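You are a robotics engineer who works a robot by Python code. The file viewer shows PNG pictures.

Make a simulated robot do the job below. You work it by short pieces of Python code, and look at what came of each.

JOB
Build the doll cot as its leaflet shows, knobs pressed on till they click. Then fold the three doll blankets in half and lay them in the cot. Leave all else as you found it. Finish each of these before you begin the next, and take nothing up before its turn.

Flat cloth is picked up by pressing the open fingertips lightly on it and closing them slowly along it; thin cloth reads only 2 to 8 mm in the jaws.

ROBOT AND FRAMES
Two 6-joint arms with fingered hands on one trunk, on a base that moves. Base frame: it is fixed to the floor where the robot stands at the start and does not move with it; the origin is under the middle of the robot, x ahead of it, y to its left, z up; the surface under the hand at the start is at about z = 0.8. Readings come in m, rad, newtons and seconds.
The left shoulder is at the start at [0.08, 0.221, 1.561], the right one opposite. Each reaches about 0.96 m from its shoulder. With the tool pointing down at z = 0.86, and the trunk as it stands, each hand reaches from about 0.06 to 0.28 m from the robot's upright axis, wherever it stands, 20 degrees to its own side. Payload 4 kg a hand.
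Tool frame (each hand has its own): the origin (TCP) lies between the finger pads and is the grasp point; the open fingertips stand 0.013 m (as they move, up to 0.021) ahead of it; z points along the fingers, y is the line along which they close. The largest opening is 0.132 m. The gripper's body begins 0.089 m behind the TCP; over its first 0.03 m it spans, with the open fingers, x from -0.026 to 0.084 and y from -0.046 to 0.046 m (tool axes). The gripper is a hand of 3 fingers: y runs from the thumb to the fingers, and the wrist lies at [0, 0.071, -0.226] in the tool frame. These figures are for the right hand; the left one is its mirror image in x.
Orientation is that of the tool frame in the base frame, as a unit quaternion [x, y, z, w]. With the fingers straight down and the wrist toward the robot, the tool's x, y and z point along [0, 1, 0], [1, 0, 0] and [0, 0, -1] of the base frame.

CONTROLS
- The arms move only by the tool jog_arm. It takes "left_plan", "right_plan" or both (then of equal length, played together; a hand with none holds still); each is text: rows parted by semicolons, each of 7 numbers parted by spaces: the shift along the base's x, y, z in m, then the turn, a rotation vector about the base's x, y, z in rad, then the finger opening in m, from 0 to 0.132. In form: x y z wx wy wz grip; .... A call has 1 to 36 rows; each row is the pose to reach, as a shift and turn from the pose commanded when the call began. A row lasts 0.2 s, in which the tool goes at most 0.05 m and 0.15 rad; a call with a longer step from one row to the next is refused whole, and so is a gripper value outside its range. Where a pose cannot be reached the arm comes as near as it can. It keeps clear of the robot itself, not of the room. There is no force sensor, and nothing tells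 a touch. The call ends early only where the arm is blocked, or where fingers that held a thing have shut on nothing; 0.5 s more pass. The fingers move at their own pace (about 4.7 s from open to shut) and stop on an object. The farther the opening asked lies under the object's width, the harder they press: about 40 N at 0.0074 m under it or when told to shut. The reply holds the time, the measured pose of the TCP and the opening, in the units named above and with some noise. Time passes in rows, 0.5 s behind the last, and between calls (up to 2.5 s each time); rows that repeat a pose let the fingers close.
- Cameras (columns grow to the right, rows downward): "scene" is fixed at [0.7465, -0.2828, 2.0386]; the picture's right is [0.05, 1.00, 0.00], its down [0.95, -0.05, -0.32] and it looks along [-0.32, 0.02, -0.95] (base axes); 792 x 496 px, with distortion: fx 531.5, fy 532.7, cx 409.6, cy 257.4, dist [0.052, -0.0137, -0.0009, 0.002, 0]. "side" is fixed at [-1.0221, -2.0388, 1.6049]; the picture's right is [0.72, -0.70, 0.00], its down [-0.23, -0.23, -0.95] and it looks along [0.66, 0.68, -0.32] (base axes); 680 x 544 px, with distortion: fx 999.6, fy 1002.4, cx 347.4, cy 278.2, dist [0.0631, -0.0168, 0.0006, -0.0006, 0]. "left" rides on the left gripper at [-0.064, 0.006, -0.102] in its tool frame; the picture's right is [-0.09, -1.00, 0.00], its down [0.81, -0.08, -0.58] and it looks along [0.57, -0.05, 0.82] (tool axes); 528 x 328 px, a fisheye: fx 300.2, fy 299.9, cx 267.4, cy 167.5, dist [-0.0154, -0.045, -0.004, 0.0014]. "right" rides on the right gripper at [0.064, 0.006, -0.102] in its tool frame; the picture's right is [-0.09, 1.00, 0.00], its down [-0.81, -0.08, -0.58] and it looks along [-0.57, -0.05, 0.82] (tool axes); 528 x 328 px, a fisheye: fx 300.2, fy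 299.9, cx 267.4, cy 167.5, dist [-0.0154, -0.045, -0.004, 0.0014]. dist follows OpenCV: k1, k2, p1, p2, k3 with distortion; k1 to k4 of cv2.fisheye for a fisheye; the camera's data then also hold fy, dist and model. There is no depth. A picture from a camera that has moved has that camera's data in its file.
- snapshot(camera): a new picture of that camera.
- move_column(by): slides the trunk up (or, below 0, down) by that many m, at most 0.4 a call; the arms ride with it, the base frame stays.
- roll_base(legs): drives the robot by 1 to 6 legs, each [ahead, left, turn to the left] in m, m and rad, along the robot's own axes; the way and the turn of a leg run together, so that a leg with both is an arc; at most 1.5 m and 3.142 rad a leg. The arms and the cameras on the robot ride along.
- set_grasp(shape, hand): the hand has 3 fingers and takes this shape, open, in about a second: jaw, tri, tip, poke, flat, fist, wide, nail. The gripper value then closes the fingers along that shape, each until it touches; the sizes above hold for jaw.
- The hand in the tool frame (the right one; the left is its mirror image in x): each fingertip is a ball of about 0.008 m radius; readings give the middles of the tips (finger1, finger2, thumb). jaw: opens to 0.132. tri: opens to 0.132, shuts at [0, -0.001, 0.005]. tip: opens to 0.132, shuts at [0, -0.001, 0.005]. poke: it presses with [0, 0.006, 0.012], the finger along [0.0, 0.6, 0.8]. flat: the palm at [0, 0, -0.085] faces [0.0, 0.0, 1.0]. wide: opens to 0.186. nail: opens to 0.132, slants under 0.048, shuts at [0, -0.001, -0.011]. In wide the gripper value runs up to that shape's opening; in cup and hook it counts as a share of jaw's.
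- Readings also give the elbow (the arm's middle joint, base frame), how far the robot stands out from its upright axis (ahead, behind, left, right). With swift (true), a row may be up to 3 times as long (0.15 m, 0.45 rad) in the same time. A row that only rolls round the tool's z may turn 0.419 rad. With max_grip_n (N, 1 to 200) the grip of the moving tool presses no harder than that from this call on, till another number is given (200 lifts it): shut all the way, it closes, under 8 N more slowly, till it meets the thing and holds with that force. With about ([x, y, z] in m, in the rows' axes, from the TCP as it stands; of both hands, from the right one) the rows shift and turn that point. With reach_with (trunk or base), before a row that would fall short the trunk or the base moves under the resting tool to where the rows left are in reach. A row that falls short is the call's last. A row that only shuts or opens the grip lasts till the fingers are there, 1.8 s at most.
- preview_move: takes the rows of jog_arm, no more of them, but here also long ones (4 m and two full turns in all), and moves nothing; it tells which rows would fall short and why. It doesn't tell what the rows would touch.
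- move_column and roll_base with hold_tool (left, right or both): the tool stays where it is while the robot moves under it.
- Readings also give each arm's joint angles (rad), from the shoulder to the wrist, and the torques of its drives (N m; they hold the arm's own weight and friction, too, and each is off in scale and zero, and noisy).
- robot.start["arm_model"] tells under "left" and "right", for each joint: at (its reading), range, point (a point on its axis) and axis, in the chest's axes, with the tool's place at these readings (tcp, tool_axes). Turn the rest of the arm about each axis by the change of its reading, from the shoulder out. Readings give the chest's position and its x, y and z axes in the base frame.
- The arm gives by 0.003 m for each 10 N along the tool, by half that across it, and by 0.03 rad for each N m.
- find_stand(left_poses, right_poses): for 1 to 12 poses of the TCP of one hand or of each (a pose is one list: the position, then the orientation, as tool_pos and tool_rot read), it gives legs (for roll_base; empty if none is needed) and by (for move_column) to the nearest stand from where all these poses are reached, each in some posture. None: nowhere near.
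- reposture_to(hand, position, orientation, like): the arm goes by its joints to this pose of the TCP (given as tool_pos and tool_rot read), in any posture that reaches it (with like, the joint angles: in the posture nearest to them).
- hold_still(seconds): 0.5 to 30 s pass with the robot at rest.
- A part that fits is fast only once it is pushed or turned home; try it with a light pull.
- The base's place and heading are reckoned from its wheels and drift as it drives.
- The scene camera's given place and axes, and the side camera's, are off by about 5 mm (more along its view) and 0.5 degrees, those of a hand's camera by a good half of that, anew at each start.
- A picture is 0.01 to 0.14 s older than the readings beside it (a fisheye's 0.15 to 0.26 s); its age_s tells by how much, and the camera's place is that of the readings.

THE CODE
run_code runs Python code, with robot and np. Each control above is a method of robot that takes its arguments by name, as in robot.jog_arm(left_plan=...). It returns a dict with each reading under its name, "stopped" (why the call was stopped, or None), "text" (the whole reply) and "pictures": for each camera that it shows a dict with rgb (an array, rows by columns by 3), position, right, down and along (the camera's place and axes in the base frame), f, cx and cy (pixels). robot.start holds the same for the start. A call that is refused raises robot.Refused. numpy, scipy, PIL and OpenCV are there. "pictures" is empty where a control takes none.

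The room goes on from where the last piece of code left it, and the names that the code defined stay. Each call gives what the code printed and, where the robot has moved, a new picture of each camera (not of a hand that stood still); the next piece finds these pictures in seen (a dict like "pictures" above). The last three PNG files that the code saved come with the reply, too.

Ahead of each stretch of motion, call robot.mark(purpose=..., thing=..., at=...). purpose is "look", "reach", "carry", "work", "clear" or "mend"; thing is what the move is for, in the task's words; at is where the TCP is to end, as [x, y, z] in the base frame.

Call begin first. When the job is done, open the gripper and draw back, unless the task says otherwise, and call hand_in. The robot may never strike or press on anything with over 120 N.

Request:
begin()

```text
The code runs in /workdir/runs/start0.
time_s: 0.0
left_tool_pos: [0.5631, -0.0735, 0.9859]
left_tool_rot: [0.708, 0.706, 0.001, -0.001]
left_opening: 0.1319
left_shape: jaw
left_fingertips: [[-0.0124, 0.0745, 0.0051], [0.0114, 0.0734, 0.0053], [0.0004, -0.0749, 0.0038]]
left_joint angles: [-0.489, 0.826, 0.0, 0.494, 0.328, -1.937, 0.508]
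left_joint torques: [-0.52, 24.79, -0.59, 7.65, 0.41, -0.53, 0.06]
left_elbow: [0.346, 0.079, 1.335]
right_tool_pos: [0.4024, -0.5681, 0.9413]
right_tool_rot: [0.708, 0.706, 0.0, -0.001]
right_opening: 0.1319
right_shape: jaw
right_fingertips: [[0.0115, 0.074, 0.005], [-0.0121, 0.0735, 0.0051], [0.0003, -0.0751, 0.0035]]
right_joint angles: [0.724, 0.405, 0.0, 1.093, -0.489, -2.009, -0.817]
right_joint torques: [-1.15, 16.27, -0.15, 5.57, -0.46, -0.48, -0.11]
right_elbow: [0.217, -0.342, 1.232]
trunk travel left (down, up): [-0.814, 0.026]
robot x, y, heading: [0.0023, 0.0005, 0.004]
stands out: [0.7, 0.29, 0.32, 0.62]
chest position: [0.0045, -0.0027, 1.5613]
chest axes: [[1.0, 0.0, -0.0029], [0.0, 1.0, 0.0017], [0.0029, -0.0017, 1.0]]
at 0 s; pictures: scene, right, left, side
```

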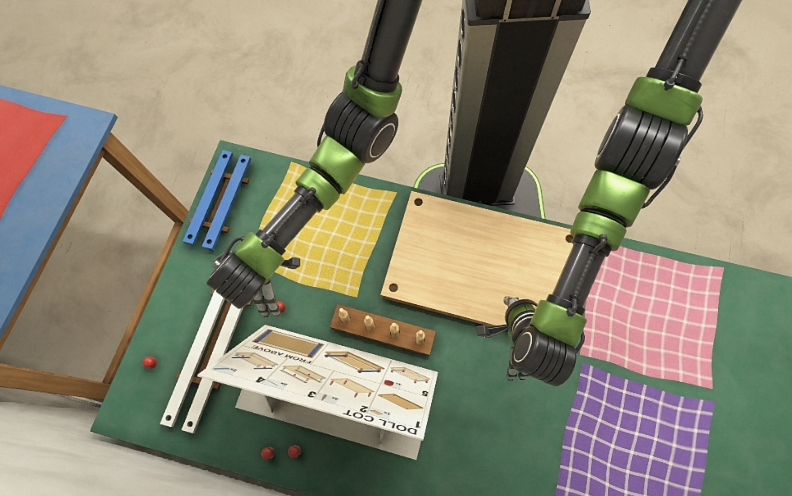

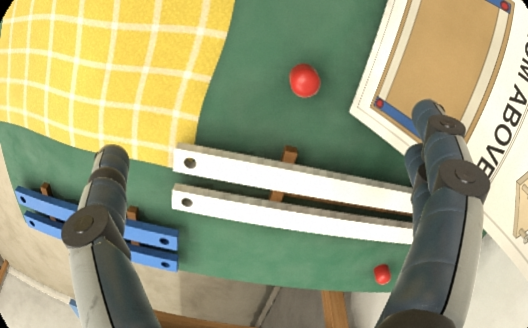

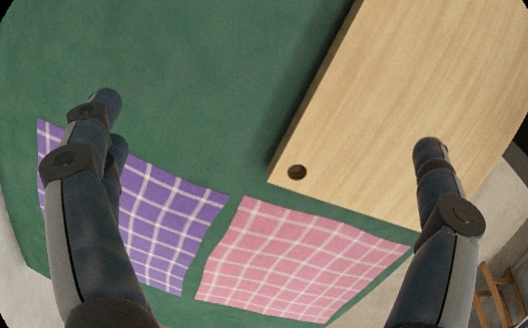

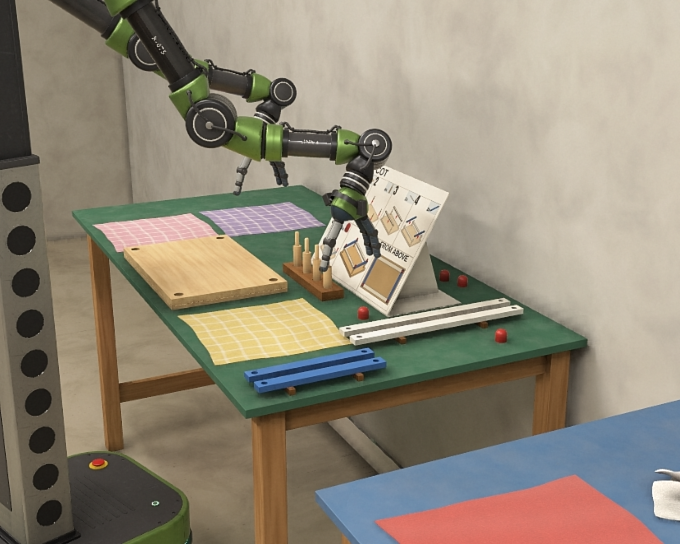

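```python
import numpy as np, cv2, json
from PIL import Image
print(robot.start.keys())
P=robot.start['pictures']
for k,v in P.items():
    print(k,{a:(b if a!='rgb' else b.shape) for a,b in v.items()})
print(robot.start['arm_model'])
def crop(img,x0,y0,x1,y1,s,name,rot=0):
    c=Image.fromarray(np.asarray(img).astype(np.uint8)).crop((x0,y0,x1,y1))
    c=c.resize((int(c.width*s),int(c.height*s)),Image.LANCZOS)
    if rot: c=c.rotate(rot,expand=True)
    c.save(name)
crop(P['scene']['rgb'],190,310,450,470,5,'a.png',180)
crop(P['side']['rgb'],270,150,540,360,5,'b.png')
crop(P['scene']['rgb'],90,130,450,480,3,'c.png')
```

```text
dict_keys(['stopped', 'text', 'time_s', 'left_tool_pos', 'left_tool_rot', 'left_opening', 'left_shape', 'left_fingertips', 'left_joint angles', 'left_joint torques', 'left_elbow', 'right_tool_pos', 'right_tool_rot', 'right_opening', 'right_shape', 'right_fingertips', 'right_joint angles', 'right_joint torques', 'right_elbow', 'trunk travel left (down, up)', 'robot x, y, heading', 'stands out', 'chest position', 'chest axes', 'pictures', 'arm_model'])
scene {'position': array([ 0.7465, -0.2828,  2.0386]), 'right': array([0.0499, 0.9988, 0.    ]), 'down': array([ 0.9461, -0.0472, -0.3204]), 'along': array([-0.32  ,  0.016 , -0.9473]), 'f': 531.5, 'cx': 409.6, 'cy': 257.4, 'fy': 532.7, 'dist': array([ 0.052 , -0.0137, -0.0009,  0.002 ,  0.    ]), 'model': 'radial', 'age_s': 0.082, 'rgb': (496, 792, 3)}
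right {'position': array([ 0.4096, -0.505 ,  1.0431]), 'right': array([ 0.9956, -0.0937, -0.0021]), 'down': array([-0.0756, -0.8154,  0.5739]), 'along': array([-0.0555, -0.5712, -0.8189]), 'f': 300.2, 'cx': 267.4, 'cy': 167.5, 'fy': 299.9, 'dist': array([-0.0154, -0.045 , -0.004 ,  0.0014]), 'model': 'fisheye', 'age_s': 0.207, 'rgb': (328, 528, 3)}
left {'position': array([ 0.5681, -0.1368,  1.087 ]), 'right': array([-9.958e-01, -9.210e-02, -1.000e-04]), 'down': array([-0.0752,  0.8134,  0.5769]), 'along': array([-0.0531,  0.5744, -0.8168]), 'f': 300.2, 'cx': 267.4, 'cy': 167.5, 'fy': 299.9, 'dist': array([-0.0154, -0.045 , -0.004 ,  0.0014]), 'model': 'fisheye', 'age_s': 0.181, 'rgb': (328, 528, 3)}
side {'position': array([-1.0221, -2.0388,  1.6049]), 'right': array([ 0.7176, -0.6964,  0.    ]), 'down': array([-0.2251, -0.2319, -0.9463]), 'along': array([ 0.659 ,  0.6791, -0.3232]), 'f': 999.6, 'cx': 347.4, 'cy': 278.2, 'fy': 1002.4, 'dist': array([ 0.0631, -0.0168,  0.0006, -0.0006,  0.    ]), 'model': 'radial', 'age_s': 0.091, 'rgb': (544, 680, 3)}
{'left': {'at': [-0.48869, 0.82589, 0.0, 0.49428, 0.32742, -1.93697, 0.50772], 'range': [[-1.8675, 1.8675], [-1.15192, 2.16421], [0.0, 0.0], [0.03491, 2.56563], [-2.86234, 2.86234], [-2.00713, 2.00713], [-3.00197, 3.00197]], 'point': [[0.0752, 0.2237, 0.1036], [0.0755, 0.2235, 0.0], [0.1487, 0.1846, -0.076], [0.3423, 0.0817, -0.2253], [0.4278, 0.0362, -0.2889], [0.6269, -0.0697, -0.3458], [0.5822, -0.0697, -0.3997]], 'axis': [[-0.0029, 0.0017, 1.0], [-0.4694, -0.883, 0.0002], [0.0, 0.0, 0.0], [-0.4694, -0.883, 0.0002], [-0.8561, 0.4552, 0.2447], [-0.375, -0.8729, 0.3121], [0.6386, 0.0008, 0.7696]], 'slides': [False, False, False, False, False, False, False], 'tcp': [0.5574, -0.07, -0.5718], 'tool_axes': [[0.0009, 1.0, -0.0018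], [1.0, -0.0009, 0.0055], [0.0055, -0.0018, -1.0]]}, 'right': {'at': [0.72501, 0.40561, 0.0, 1.09258, -0.48887, -2.0087, -0.81716], 'range': [[-1.8675, 1.8675], [-1.15192, 2.16421], [0.0, 0.0], [0.03491, 2.56563], [-2.86234, 2.86234], [-2.00713, 2.00713], [-3.00197, 3.00197]], 'point': [[0.0752, -0.2179, 0.1043], [0.0755, -0.2181, 0.0007], [0.109, -0.2477, -0.1025], [0.2133, -0.3399, -0.3282], [0.2931, -0.4106, -0.3737], [0.4668, -0.5644, -0.3898], [0.422, -0.5645, -0.4436]], 'axis': [[0.0029, -0.0017, -1.0], [-0.6631, -0.7485, -0.0006], [0.0, 0.0, 0.0], [-0.6631, -0.7485, -0.0006], [0.7468, -0.6615, -0.0692], [-0.5613, -0.6826, 0.468], [-0.6398, -0.0009, -0.7686]], 'slides': [False, False, False, False, False, False, False], 'tcp': [0.3969, -0.5648, -0.6157], 'tool_axes': [[0.0012, 1.0, -0.0022], [1.0, -0.0012, 0.0039], [0.0039, -0.0022, -1.0]]}}
at 0 s; pictures: a.png, b.png, c.png
```

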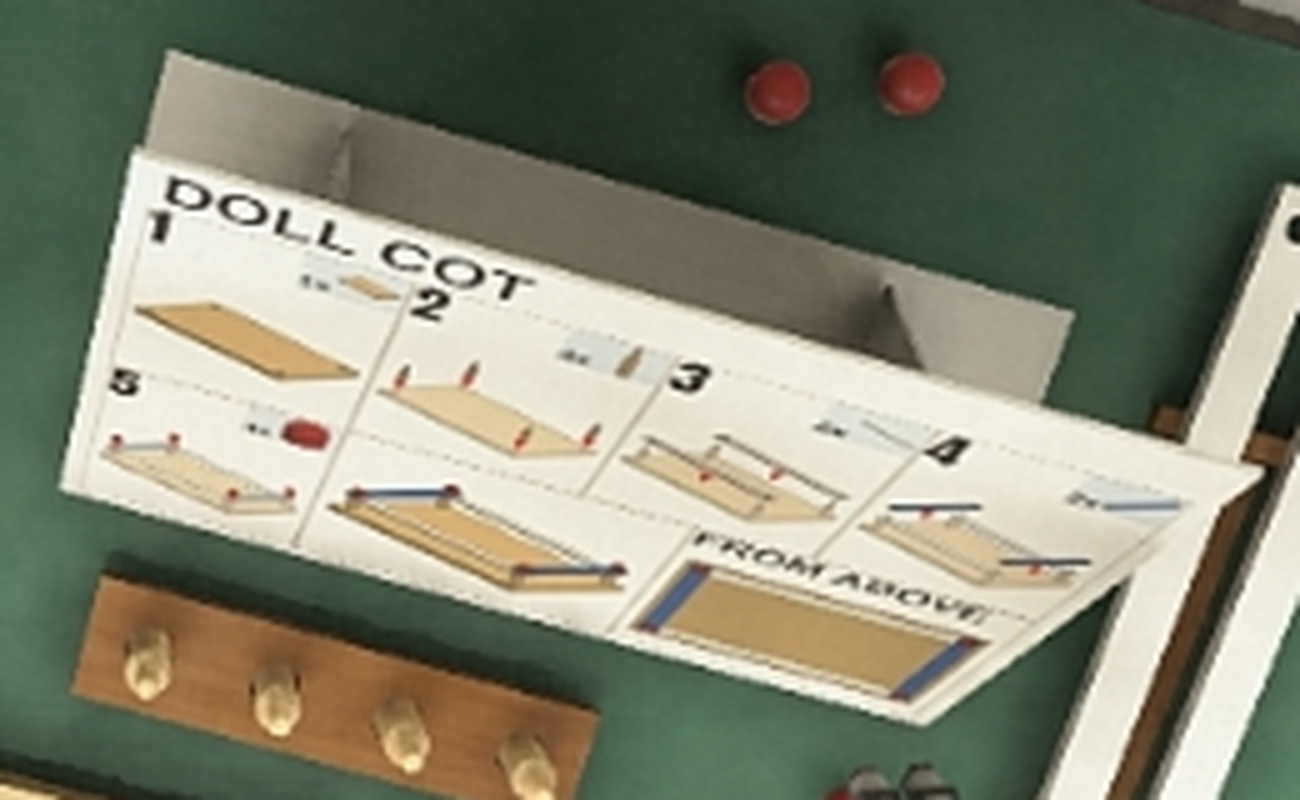

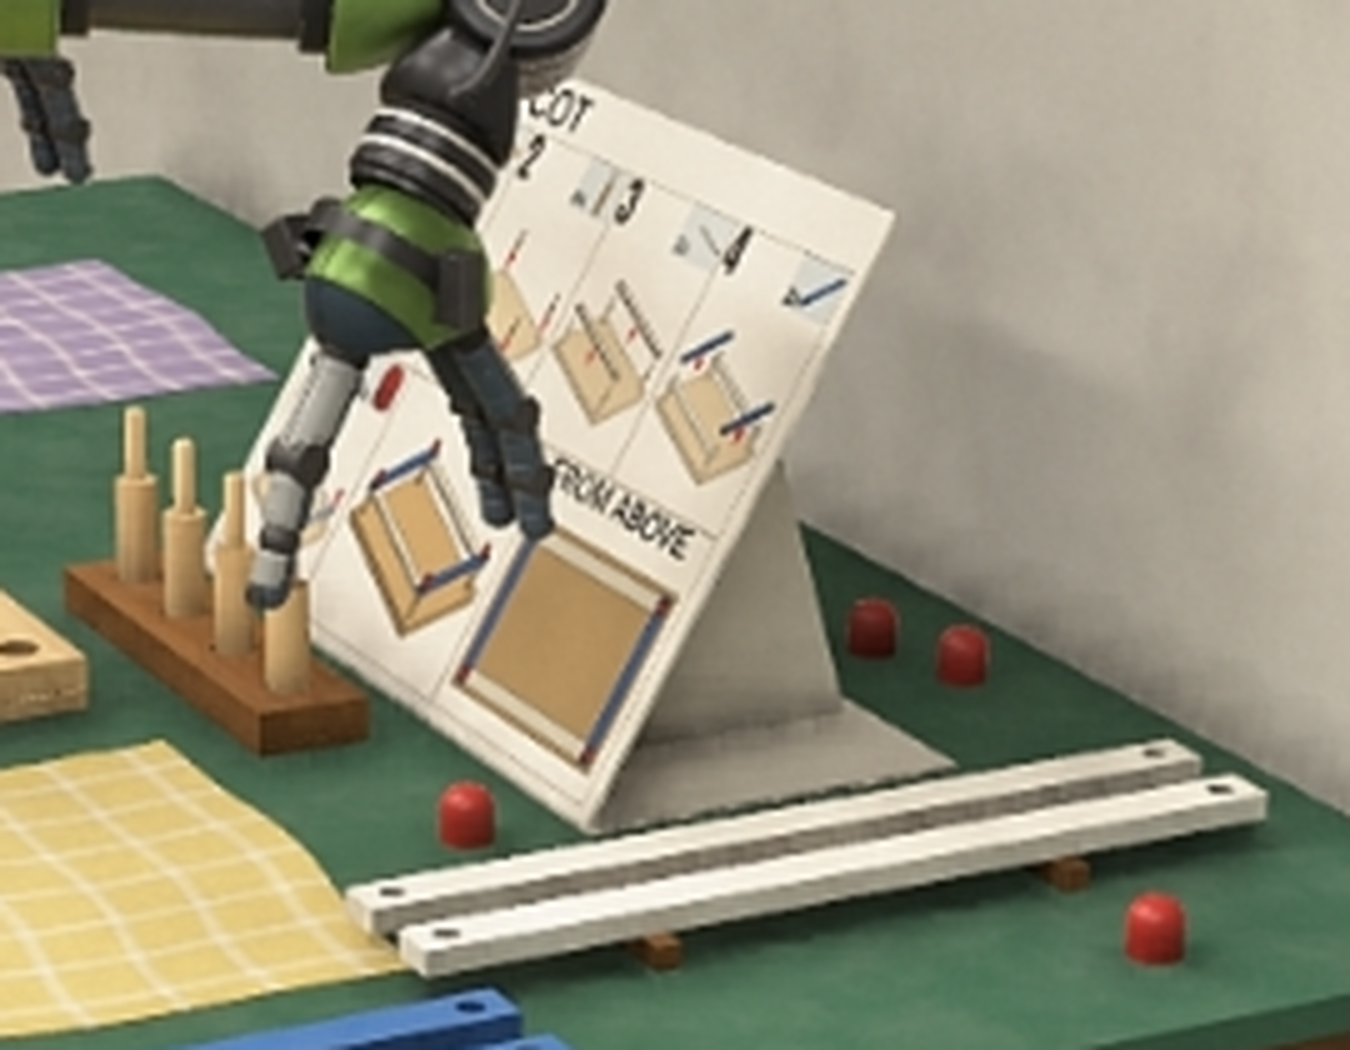

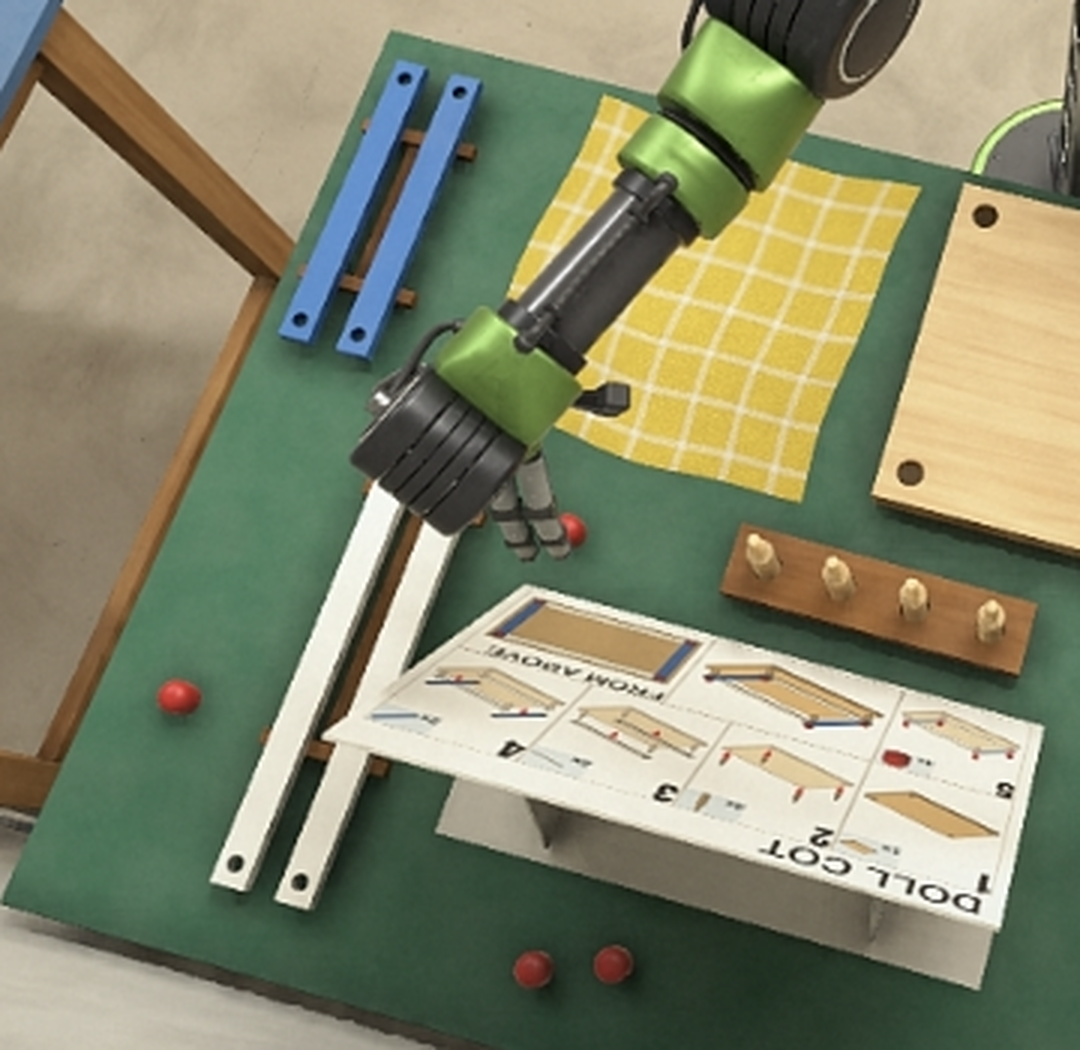

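```python
from scipy.spatial.transform import Rotation as Rot
from scipy.optimize import least_squares
def camR(c): return np.array([c['right'],c['down'],c['along']],float)
def Kof(c): return np.array([[c['f'],0,c['cx']],[0,c.get('fy',c['f']),c['cy']],[0,0,1.]])
def proj(c,p):
    p=np.atleast_2d(np.asarray(p,float)); q=(p-c['position'])@camR(c).T
    if c['model']=='fisheye':
        r=np.hypot(q[:,0],q[:,1]); th=np.arctan2(r,q[:,2]); k=c['dist']
        td=th*(1+k[0]*th**2+k[1]*th**4+k[2]*th**6+k[3]*th**8); s=td/np.maximum(r,1e-12)
        x=q[:,0]*s;y=q[:,1]*s
    else:
        x0=q[:,0]/q[:,2];y0=q[:,1]/q[:,2];k1,k2,p1,p2,k3=c['dist'];r2=x0*x0+y0*y0
        d=1+k1*r2+k2*r2*r2+k3*r2**3
        x=x0*d+2*p1*x0*y0+p2*(r2+2*x0*x0); y=y0*d+p1*(r2+2*y0*y0)+2*p2*x0*y0
    o=np.stack([c['f']*x+c['cx'],c['fy']*y+c['cy']],1)
    return o[0] if len(o)==1 else o
def ray(c,uv):
    uv=np.asarray(uv,float).reshape(-1,1,2)
    if c['model']=='fisheye':
        xd=(uv[:,0,0]-c['cx'])/c['f'];yd=(uv[:,0,1]-c['cy'])/c['fy'];td=np.hypot(xd,yd);th=td.copy();k=c['dist']
        for i in range(30):
            f=th*(1+k[0]*th**2+k[1]*th**4+k[2]*th**6+k[3]*th**8)-td
            df=1+3*k[0]*th**2+5*k[1]*th**4+7*k[2]*th**6+9*k[3]*th**8
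            th-=f/df
        s=np.sin(th)/np.maximum(td,1e-12); d=np.stack([xd*s,yd*s,np.cos(th)],1)
    else:
        n=cv2.undistortPoints(uv,Kof(c),np.asarray(c['dist'],float))[:,0]
        d=np.c_[n,np.ones(len(n))]; d/=np.linalg.norm(d,axis=1)[:,None]
    d=d@camR(c)
    return d[0] if len(d)==1 else d
def onz(c,uv,z):
    d=np.atleast_2d(ray(c,uv)); t=(z-c['position'][2])/d[:,2]
    o=c['position']+d*t[:,None]
    return o[0] if len(o)==1 else o
def tri(obs):
    A=np.zeros((3,3));b=np.zeros(3)
    for c,uv in obs:
        d=ray(c,uv);M=np.eye(3)-np.outer(d,d);A+=M;b+=M@c['position']
    p=np.linalg.solve(A,b)
    return p,[np.round(proj(c,p)-uv,1) for c,uv in obs]
def snap(cam,n=1):
    acc=None
    for i in range(n):
        r=robot.snapshot(camera=cam); c=r['pictures'][cam]
        acc=c['rgb'].astype(float) if acc is None else acc+c['rgb']
    c=dict(c); c['rgb']=np.clip(acc/n+.5,0,255).astype(np.uint8); c['rd']={k:v for k,v in r.items() if k not in('pictures',)}
    return c
from PIL import ImageDraw
def zoom(c,x0,y0,x1,y1,s,name=None,pts=None,grid=10):
    img=c['rgb'] if isinstance(c,dict) else c
    im=Image.fromarray(img).crop((x0,y0,x1,y1)).resize((int((x1-x0)*s),int((y1-y0)*s)),Image.BICUBIC)
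    d=ImageDraw.Draw(im)
    if grid:
        for x in range((x0//grid+1)*grid,x1,grid):
            X=(x-x0+.5)*s; d.line([(X,0),(X,6)],fill=(255,255,0)); d.text((X+1,6),str(x),fill=(255,255,0))
        for y in range((y0//grid+1)*grid,y1,grid):
            Y=(y-y0+.5)*s; d.line([(0,Y),(6,Y)],fill=(255,255,0)); d.text((7,Y-5),str(y),fill=(255,255,0))
    if pts is not None:
        for p in np.atleast_2d(pts):
            X=(p[0]-x0+.5)*s;Y=(p[1]-y0+.5)*s
            d.ellipse([X-1.5,Y-1.5,X+1.5,Y+1.5],fill=(0,255,255))
    if name: im.save(name)
    return im
np.set_printoptions(precision=4,suppress=True,linewidth=150)
S0=snap('scene',6); D0=snap('side',6); R0=snap('right',4); L0=snap('left',4)
print(S0['rd'].keys()); print(S0['rd']['text'])
zoom(S0,320,180,600,370,5,'a.png',grid=20)
zoom(D0,110,190,370,380,5,'b.png',grid=20)
zoom(D0,220,250,540,420,4.5,'c.png',grid=20)
```

```text
dict_keys(['stopped', 'text', 'taken'])
taken
at 0 s; pictures: a.png, b.png, c.png
```

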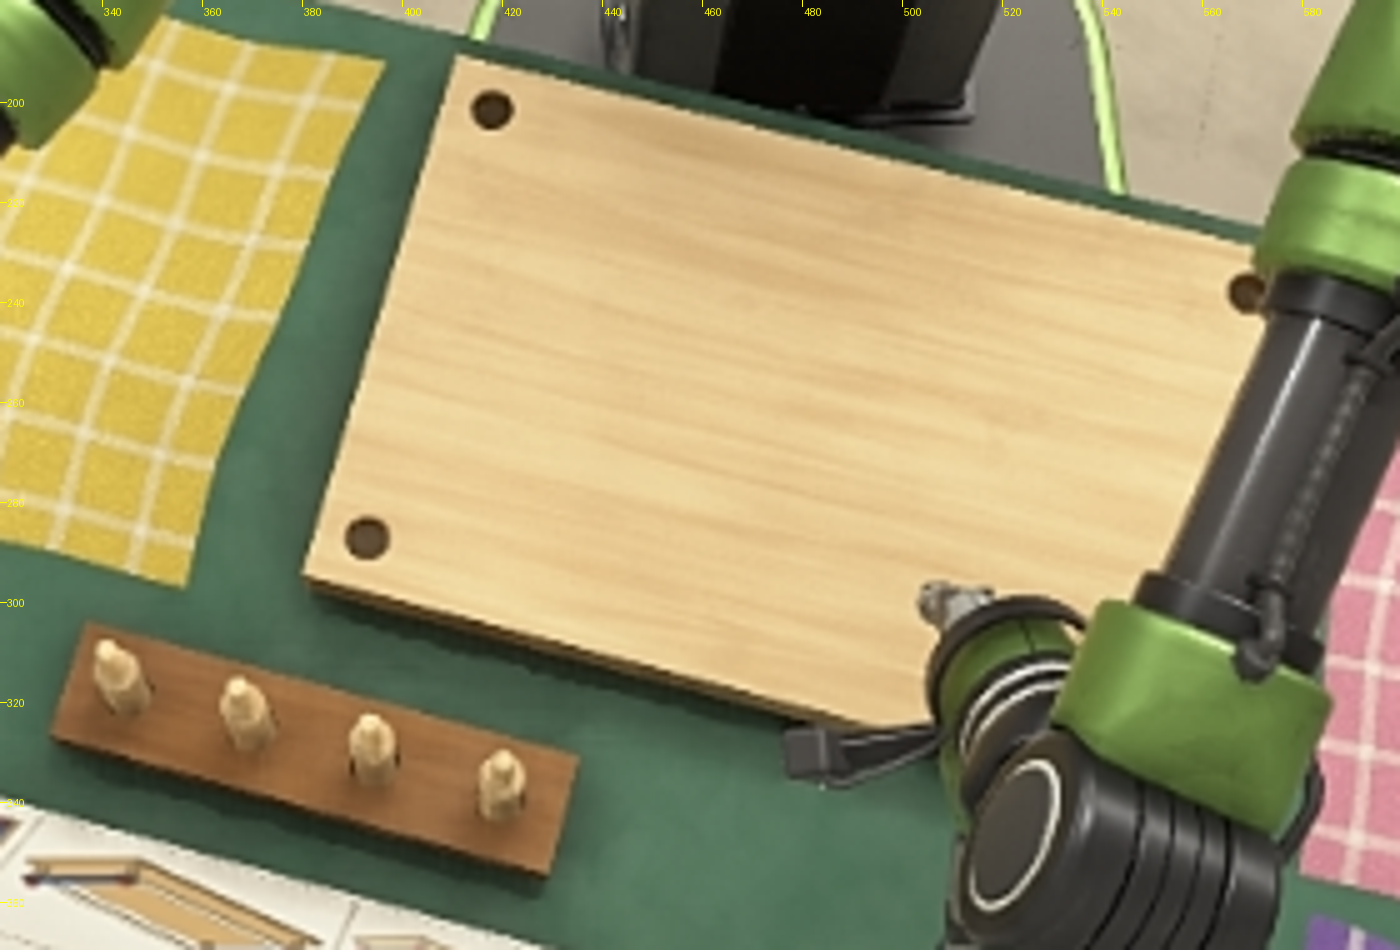

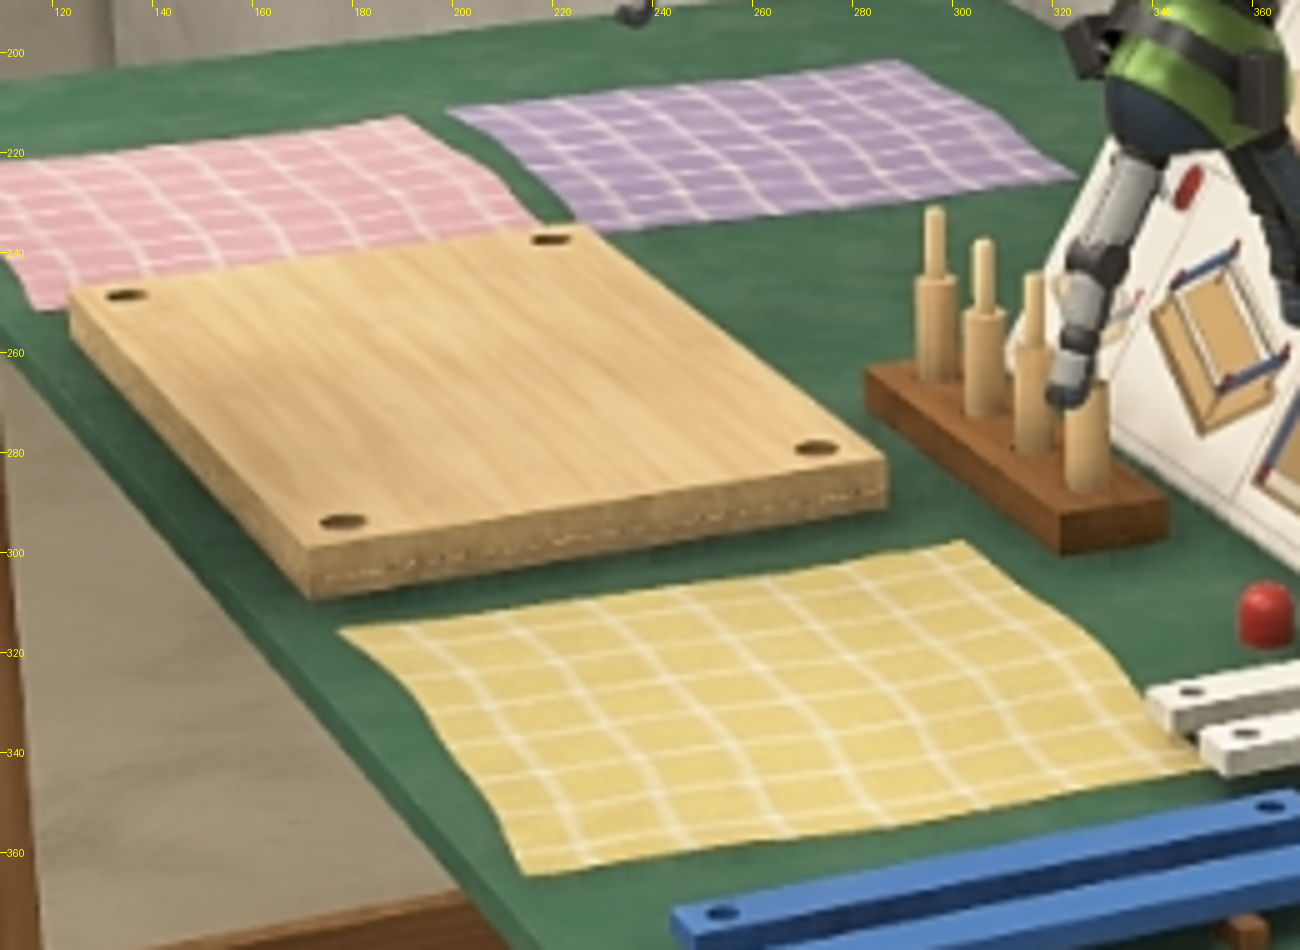

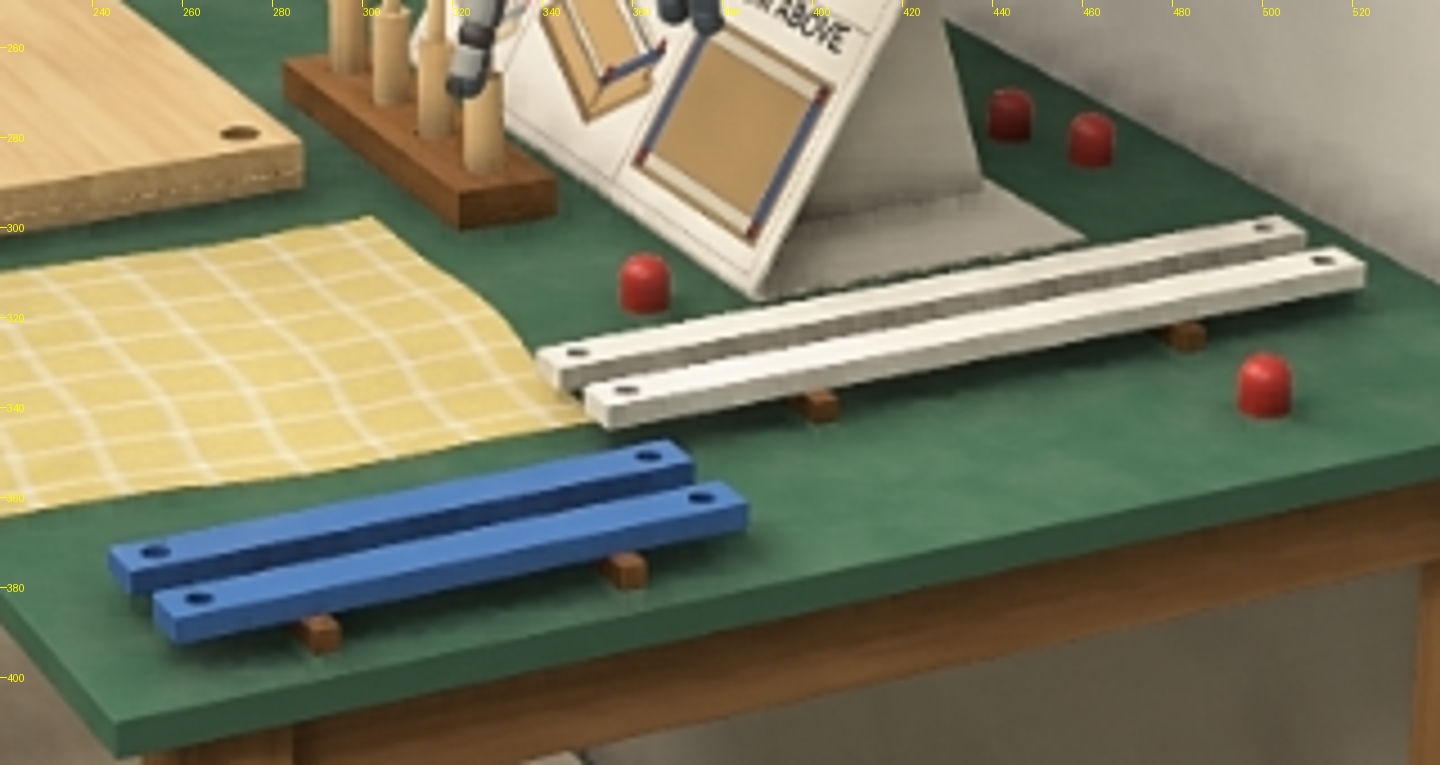

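```python
zoom(S0,120,130,320,460,4,'a.png',grid=20)
zoom(R0,0,0,528,328,3,'b.png',grid=20)
zoom(L0,0,0,528,328,3,'c.png',grid=20)
```

```text
at 0 s; pictures: a.png, b.png, c.png
```

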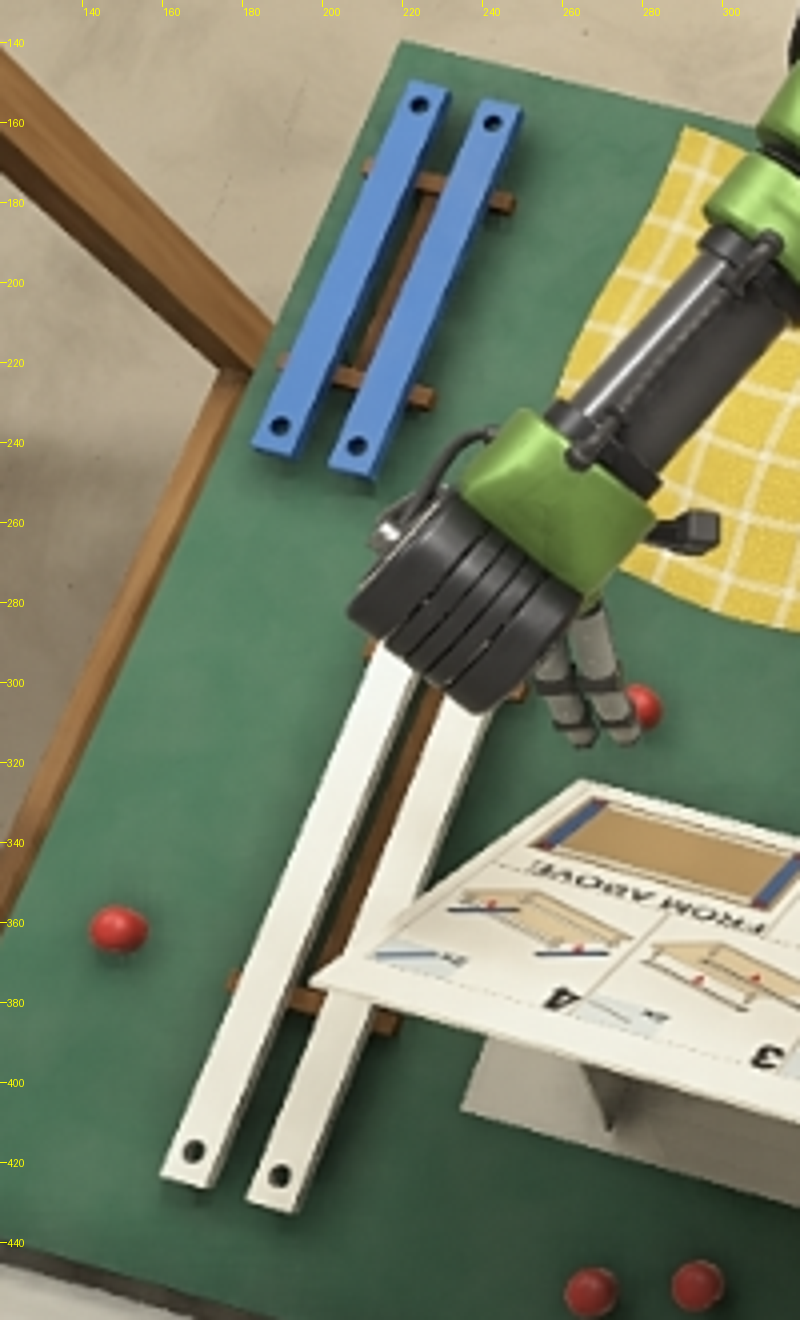

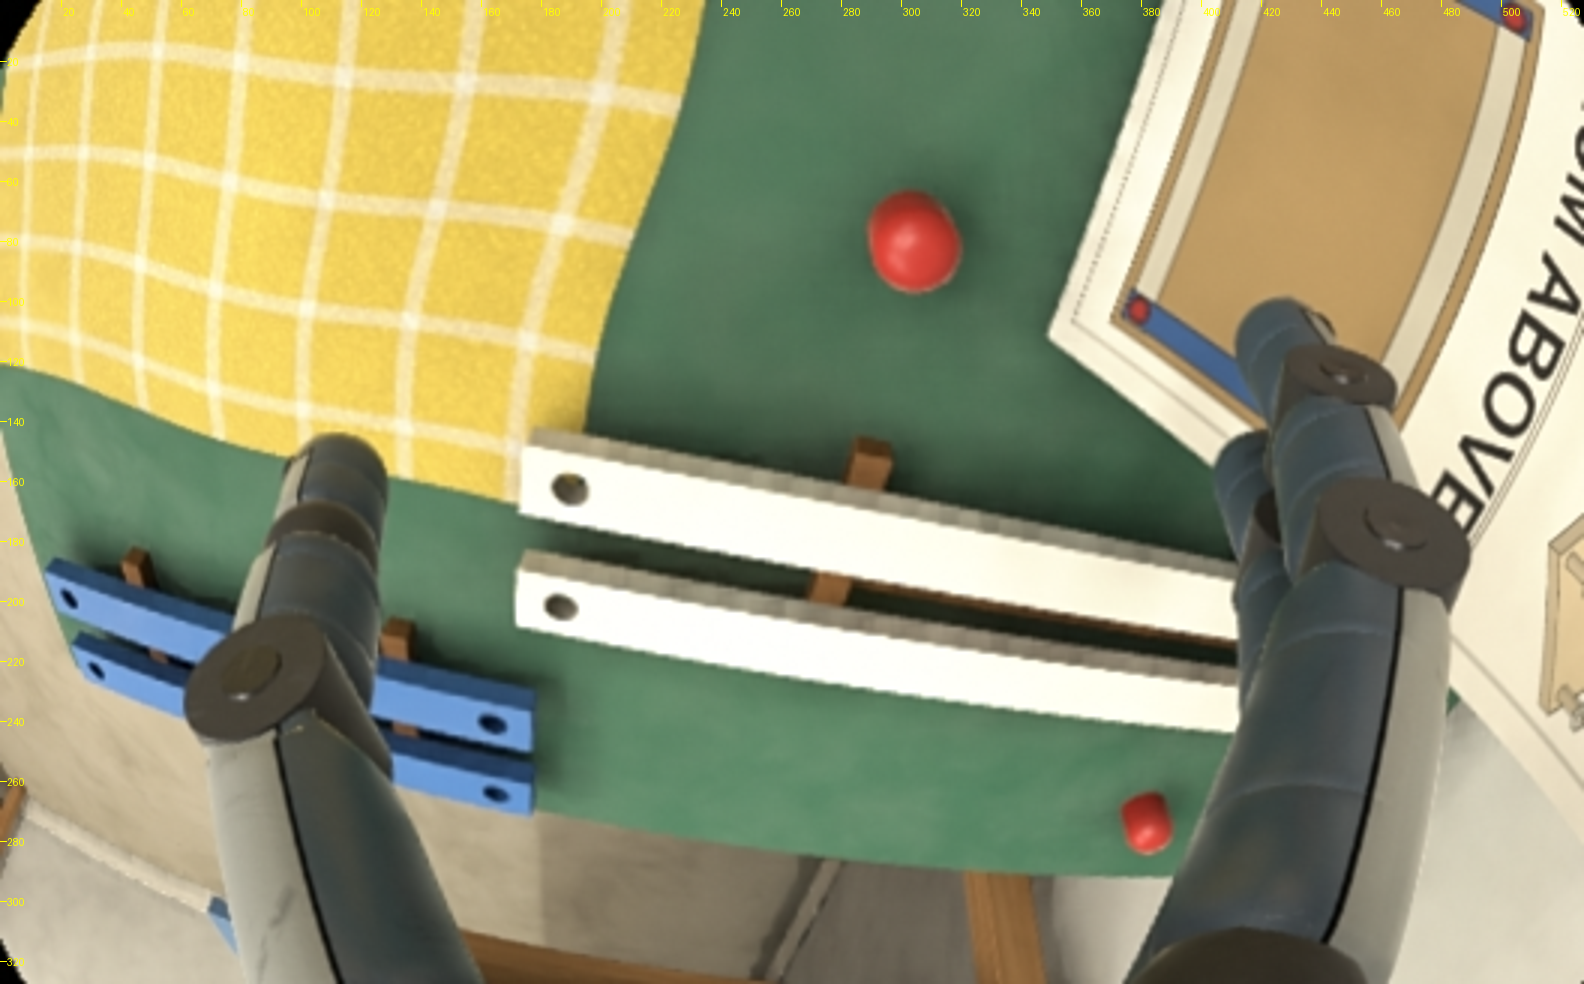

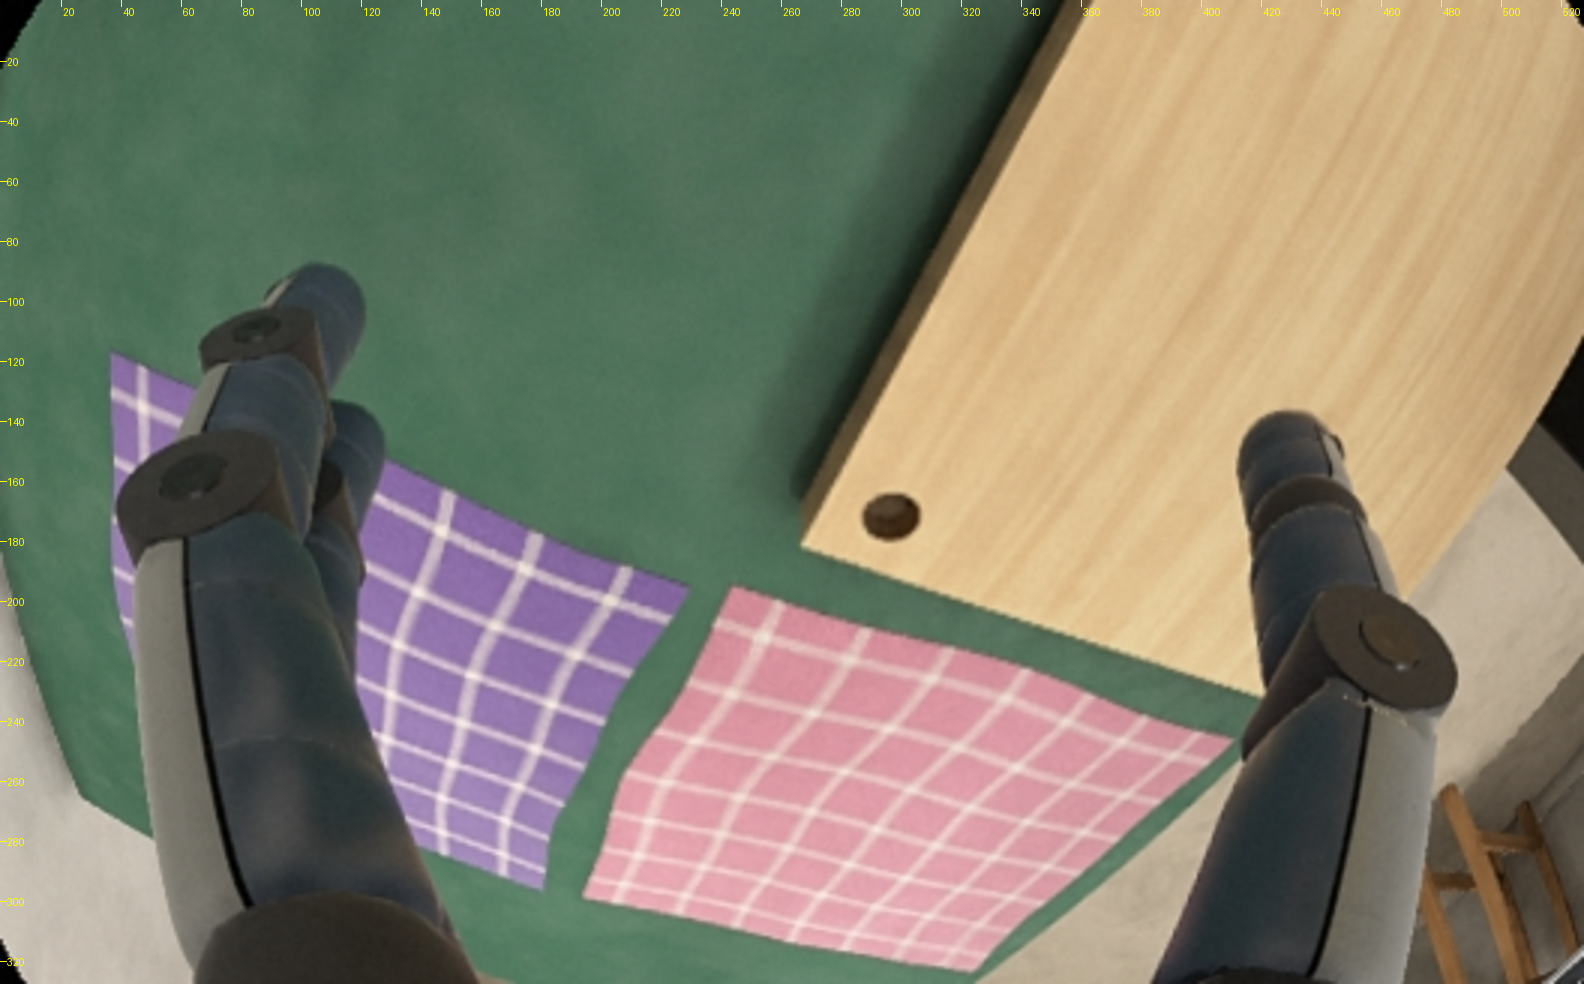

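```python
def zp(x0,y0,s): return lambda X,Y: np.array([x0+X/s-.5,y0+Y/s-.5])
def dark(c,uv,r,ry=None,show=False):
    "subpixel centre of a dark blob"
    g=c['rgb'].astype(float).sum(2); ry=ry or r; uv=np.array(uv,float)
    for it in range(4):
        x0=int(round(uv[0]-r-2));y0=int(round(uv[1]-ry-2));x1=int(round(uv[0]+r+3));y1=int(round(uv[1]+ry+3))
        sub=g[y0:y1,x0:x1];yy,xx=np.mgrid[y0:y1,x0:x1]
        d=np.hypot((xx-uv[0])/r,(yy-uv[1])/ry)
        bg=np.median(sub[(d>.85)&(d<1.15)]);lo=np.percentile(sub[d<.5],60)
        w=np.clip((bg-sub)/(bg-lo),0,1); w=np.clip((w-.2)/.6,0,1)*(d<1)
        uv=np.array([(w*xx).sum(),(w*yy).sum()])/w.sum()
    return uv
sa=zp(320,180,5);sb=zp(120,130,4);da=zp(110,190,5);db=zp(220,250,4.5);h3=zp(0,0,3)
for c,n in((S0,'scene'),(D0,'side'),(R0,'right'),(L0,'left')): c['name']=n
OBS=[] # (point,cam,uv,sigma)
def ob(n,c,uv,s=.4): OBS.append((n,c,np.array(uv,float),s))
ob('H1',S0,dark(S0,sa(492,109),6),.25);ob('H1',D0,dark(D0,da(343,521),7,3.2),.25)
ob('H2',S0,dark(S0,sa(367,538),6.5),.25);ob('H2',D0,dark(D0,da(817,447),7,3),.25)
ob('H3',S0,sa(1248,293),.4);ob('H3',D0,dark(D0,da(126,295),6,2.6),.3)
ob('H4',L0,dark(L0,h3(891,516),12,11),.4);ob('H4',D0,dark(D0,da(550,239),6,2.6),.3)
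ob('Bc1',S0,sa(456,54));ob('Bc1',D0,da(308,546),.6)
ob('Bc2',S0,sa(303,574));ob('Bc2',D0,da(887,458),.6)
ob('Bc4',L0,h3(801,545));ob('Bc4',D0,da(583,223),.6)
ob('b1n',S0,dark(S0,sb(492,122),4),.25);ob('b1n',D0,db(155,552),.3);ob('b1n',R0,h3(69,598))
ob('b2n',S0,dark(S0,sb(419,104),4),.25);ob('b2n',D0,db(199,598),.3);ob('b2n',R0,h3(96,670))
ob('b1f',S0,dark(S0,sb(357,446),4),.25);ob('b1f',D0,db(648,456),.3);ob('b1f',R0,h3(492,723))
ob('b2f',S0,dark(S0,sb(281,426),4),.25);ob('b2f',D0,db(701,497),.3);ob('b2f',R0,h3(496,794))
ob('w1n',D0,db(578,352),.3);ob('w1n',R0,dark(R0,h3(570,488),8))
ob('w2n',D0,db(626,389),.3);ob('w2n',R0,dark(R0,h3(561,606),7.5,6))
ob('w1f',D0,db(1263,227),.3);ob('w1f',S0,dark(S0,sb(280,1176),4.2),.3)
ob('w2f',D0,db(1322,260),.3);ob('w2f',S0,dark(S0,sb(194,1151),4.2),.3)
ob('T1',S0,sb(402,40),.6);ob('T1',D0,db(119,724),.6)
ob('Y1',S0,sa(385,62),.6);ob('Y1',D0,da(338,630),.7)
ob('Y2',S0,sa(185,587),.6);ob('Y2',D0,da(962,540),.7)
ob('Y3',S0,sb(685,126),.6);ob('Y3',D0,da(524,877),.7)
ob('Lf1',S0,sb(584,779),.6);ob('Lf1',R0,h3(1048,336),.7)
ob('P4',S0,sa(504,762),.6);ob('P4',D0,da(935,210),.6)
ob('P3',S0,sa(371,724),.6);ob('P3',D0,da(983,242),.6)
ob('P2',S0,sa(237,687),.6);ob('P2',D0,da(1034,275),.6)
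ob('Rk1',S0,sa(88,622),.6);ob('Rk1',D0,da(1060,513),.7)
ob('Rk2',S0,sa(578,760),.6);ob('Rk2',D0,da(864,369),.7)
ob('K1',R0,h3(914,241),1);ob('K1',D0,db(645,284),.7);ob('K1',S0,sb(636,706),1)
ob('K2',R0,h3(1147,822),1);ob('K2',D0,db(1265,386),.7);ob('K2',S0,sb(119,930),.7)
ob('K3',D0,db(1091,140),.7);ob('K3',S0,sb(591,1292),.7)
ob('K4',D0,db(1010,115),.7);ob('K4',S0,sb(698,1286),.7)
ob('Pk1',L0,h3(733,585),.7);ob('Pk2',L0,h3(1236,740),.7);ob('Pk2',D0,da(35,309),1)
ob('Pk3',L0,h3(583,897),.7);ob('Pk3',D0,da(403,116),1);ob('Pk3',S0,(713,388),1)
ob('Pk1',S0,sa(1299,875),1)
ob('Pu1',L0,h3(690,586),.7);ob('Pu1',S0,sa(1312,914),.7)
ob('Pu2',L0,h3(111,351),.7);ob('Pu2',D0,da(1078,178),1)
ob('Pu3',L0,h3(543,890),.7);ob('Pu3',D0,da(446,110),1);ob('Pu3',S0,(714,401),1)
CAMS=['scene','side','right','left']
CAL={n:np.zeros(6) for n in CAMS}
def corr(c,x=None):
    x=CAL[c['name']] if x is None else x
    R=camR(c); o=dict(c); o['position']=c['position']+x[:3]@R
    R2=Rot.from_rotvec(x[3:]).as_matrix()@R
    o['right'],o['down'],o['along']=R2; return o
PT={}
def BA(extra=None,verbose=True,thr=1.0):
    names=sorted({o[0] for o in OBS})
    for n in names:
        if n not in PT:
            l=[(corr(c),uv) for m,c,uv,s in OBS if m==n]
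            PT[n]=tri(l)[0] if len(l)>1 else onz(*l[0],.82)
    x0=np.concatenate([CAL[n] for n in CAMS]+[PT[n] for n in names])
    sig={'scene':[.004,.004,.008,.007,.007,.007],'side':[.004,.004,.008,.007,.007,.007],'right':[.002,.002,.004,.004,.004,.004],'left':[.002,.002,.004,.004,.004,.004]}
    groups={}
    for i,(m,c,uv,s) in enumerate(OBS): groups.setdefault(id(c),(c,[]))[1].append(i)
    ix={n:i for i,n in enumerate(names)}
    def f(x,full=False):
        cal={n:x[6*i:6*i+6] for i,n in enumerate(CAMS)}; Pp=x[24:].reshape(-1,3)
        r=np.zeros((len(OBS),2))
        for c,ii in groups.values():
            r[ii]=np.atleast_2d(proj(corr(c,cal[c['name']]),Pp[[ix[OBS[i][0]] for i in ii]]))-np.array([OBS[i][2] for i in ii])
        if full: return r
        out=[(r/np.array([o[3] for o in OBS])[:,None]).ravel()]+[cal[n]/sig[n] for n in CAMS]
        if extra: out.append(np.array(extra({n:Pp[ix[n]] for n in names})))
        return np.concatenate(out)
    s=least_squares(f,x0,loss='soft_l1',f_scale=2,x_scale=.001)
    for i,n in enumerate(CAMS): CAL[n]=s.x[6*i:6*i+6]
    cov=np.linalg.pinv(s.jac.T@s.jac); sd=np.sqrt(np.diag(cov))
    for n in names: PT[n]=s.x[24+3*ix[n]:27+3*ix[n]]
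    r=f(s.x,True)
    if verbose:
        for n in CAMS: print(n,CAL[n])
        for n in names:
            if verbose is True or n in verbose: print(n,PT[n],'sd',sd[24+3*ix[n]:27+3*ix[n]])
        for o,e in zip(OBS,r):
            if np.hypot(*e)>thr: print('res',o[0],o[1]['name'],e)
def ex(p):
    o=[]
    for grp,s in((['H1','H2','H3','H4','Bc1','Bc2','Bc4'],.0002),(['b1n','b2n','b1f','b2f','w1n','w2n','w1f','w2f'],.0003),(['T1','Y1','Y2','Y3','Pk1','Pk2','Pk3','Pu1','Pu2','Pu3'],.0015),(['K1','K2','K3','K4'],.001),(['P2','P3','P4'],.0003)):
        z=np.array([p[n][2] for n in grp]); o+=list((z-z.mean())/s)
    o+=list((p['H1']+p['H4']-p['H2']-p['H3'])[:2]/.0002)
    o.append(np.dot(p['H2']-p['H1'],p['H3']-p['H1'])/.36/.0002)
    L=lambda a,b:np.linalg.norm(p[a]-p[b])
    o+=[(L('b1n','b1f')-L('H1','H2'))/.0002,(L('b2n','b2f')-L('H1','H2'))/.0002,(L('w1n','w1f')-L('H1','H3'))/.0002,(L('w2n','w2f')-L('H1','H3'))/.0002]
    return o
BA(ex)
L=lambda a,b:np.linalg.norm(PT[a]-PT[b])
print(L('H1','H2'),L('H1','H3'),L('b1n','b2n'),L('w1n','w2n'),L('P2','P3'),L('Y1','Y2'),L('Y1','Y3'),L('Pk1','Pk2'),L('Pk1','Pk3'),L('Pu1','Pu2'),L('Pu1','Pu3'))
```

```text
scene [-0.0004  0.     -0.0013 -0.0047  0.0049 -0.0025]
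side [-0.001   0.0023  0.0013  0.0047  0.0015  0.0009]
right [-0.0004  0.0003 -0.0027  0.0017 -0.0013  0.0052]
left [-0.0006 -0.0003  0.0003 -0.0008  0.0005 -0.0012]
Bc1 [ 0.1524 -0.2569  0.8258] sd [0.0021 0.002  0.0026]
Bc2 [ 0.4183 -0.343   0.8258] sd [0.0018 0.0019 0.0026]
Bc4 [0.5513 0.0646 0.8258] sd [0.0018 0.0024 0.0026]
H1 [ 0.1837 -0.2402  0.8258] sd [0.0019 0.0018 0.0026]
H2 [ 0.4022 -0.3115  0.8258] sd [0.0016 0.0018 0.0026]
H3 [0.3013 0.1205 0.8258] sd [0.002  0.0024 0.0026]
H4 [0.5199 0.0492 0.8258] sd [0.0018 0.0023 0.0026]
K1 [ 0.4314 -0.5839  0.8095] sd [0.0017 0.002  0.0027]
K2 [ 0.5448 -0.8741  0.8093] sd [0.002  0.0026 0.0027]
K3 [ 0.7528 -0.5985  0.8095] sd [0.0022 0.0024 0.0028]
K4 [ 0.7531 -0.5412  0.8094] sd [0.0022 0.0023 0.0028]
Lf1 [ 0.4709 -0.6159  0.8074] sd [0.0018 0.0025 0.004 ]
P2 [ 0.4891 -0.3693  0.9055] sd [0.0019 0.0021 0.0026]
P3 [ 0.5083 -0.3119  0.9055] sd [0.0019 0.0021 0.0026]
P4 [ 0.5276 -0.2553  0.9055] sd [0.0019 0.0021 0.0026]
Pk1 [0.5761 0.1093 0.799 ] sd [0.002  0.0029 0.0031]
Pk2 [0.2967 0.2031 0.7994] sd [0.0028 0.0034 0.0029]
Pk3 [0.6647 0.3902 0.7992] sd [0.0026 0.004  0.003 ]
Pu1 [0.5944 0.1122 0.7987] sd [0.002  0.0028 0.003 ]
Pu2 [0.8688 0.0092 0.7991] sd [0.0038 0.0028 0.003 ]
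Pu3 [0.6916 0.386  0.7994] sd [0.0026 0.004  0.003 ]
Rk1 [ 0.4349 -0.4452  0.8203] sd [0.002  0.0021 0.003 ]
Rk2 [ 0.5113 -0.2186  0.8183] sd [0.002  0.0022 0.0032]
T1 [-0.0354 -0.7568  0.7976] sd [0.0026 0.0026 0.0027]
Y1 [ 0.1418 -0.293   0.7994] sd [0.0023 0.0023 0.0028]
Y2 [ 0.4146 -0.4007  0.7998] sd [0.002  0.0022 0.0029]
Y3 [ 0.0388 -0.5662  0.8   ] sd [0.0024 0.0023 0.0028]
b1f [ 0.2616 -0.7558  0.8223] sd [0.0017 0.0021 0.0025]
b1n [ 0.0431 -0.6844  0.8223] sd [0.0021 0.0021 0.0025]
b2f [ 0.2462 -0.8034  0.8224] sd [0.0018 0.0022 0.0025]
b2n [ 0.0277 -0.7318  0.8224] sd [0.0021 0.0022 0.0025]
w1f [ 0.6843 -0.7654  0.8224] sd [0.0018 0.0023 0.0025]
w1n [ 0.3235 -0.6482  0.8224] sd [0.0016 0.0019 0.0025]
w2f [ 0.6687 -0.8132  0.8223] sd [0.0018 0.0024 0.0025]
w2n [ 0.308  -0.6956  0.8224] sd [0.0016 0.002  0.0025]
0.22986569474719962 0.37936965945517725 0.04984999566454854 0.04988278552630825 0.060575691561455515 0.29330208825240284 0.29193533278172257 0.2947766421520919 0.2945162082170085 0.2930937270321311 0.29059658142234446
at 0 s; pictures: none, as the robot has not moved
```

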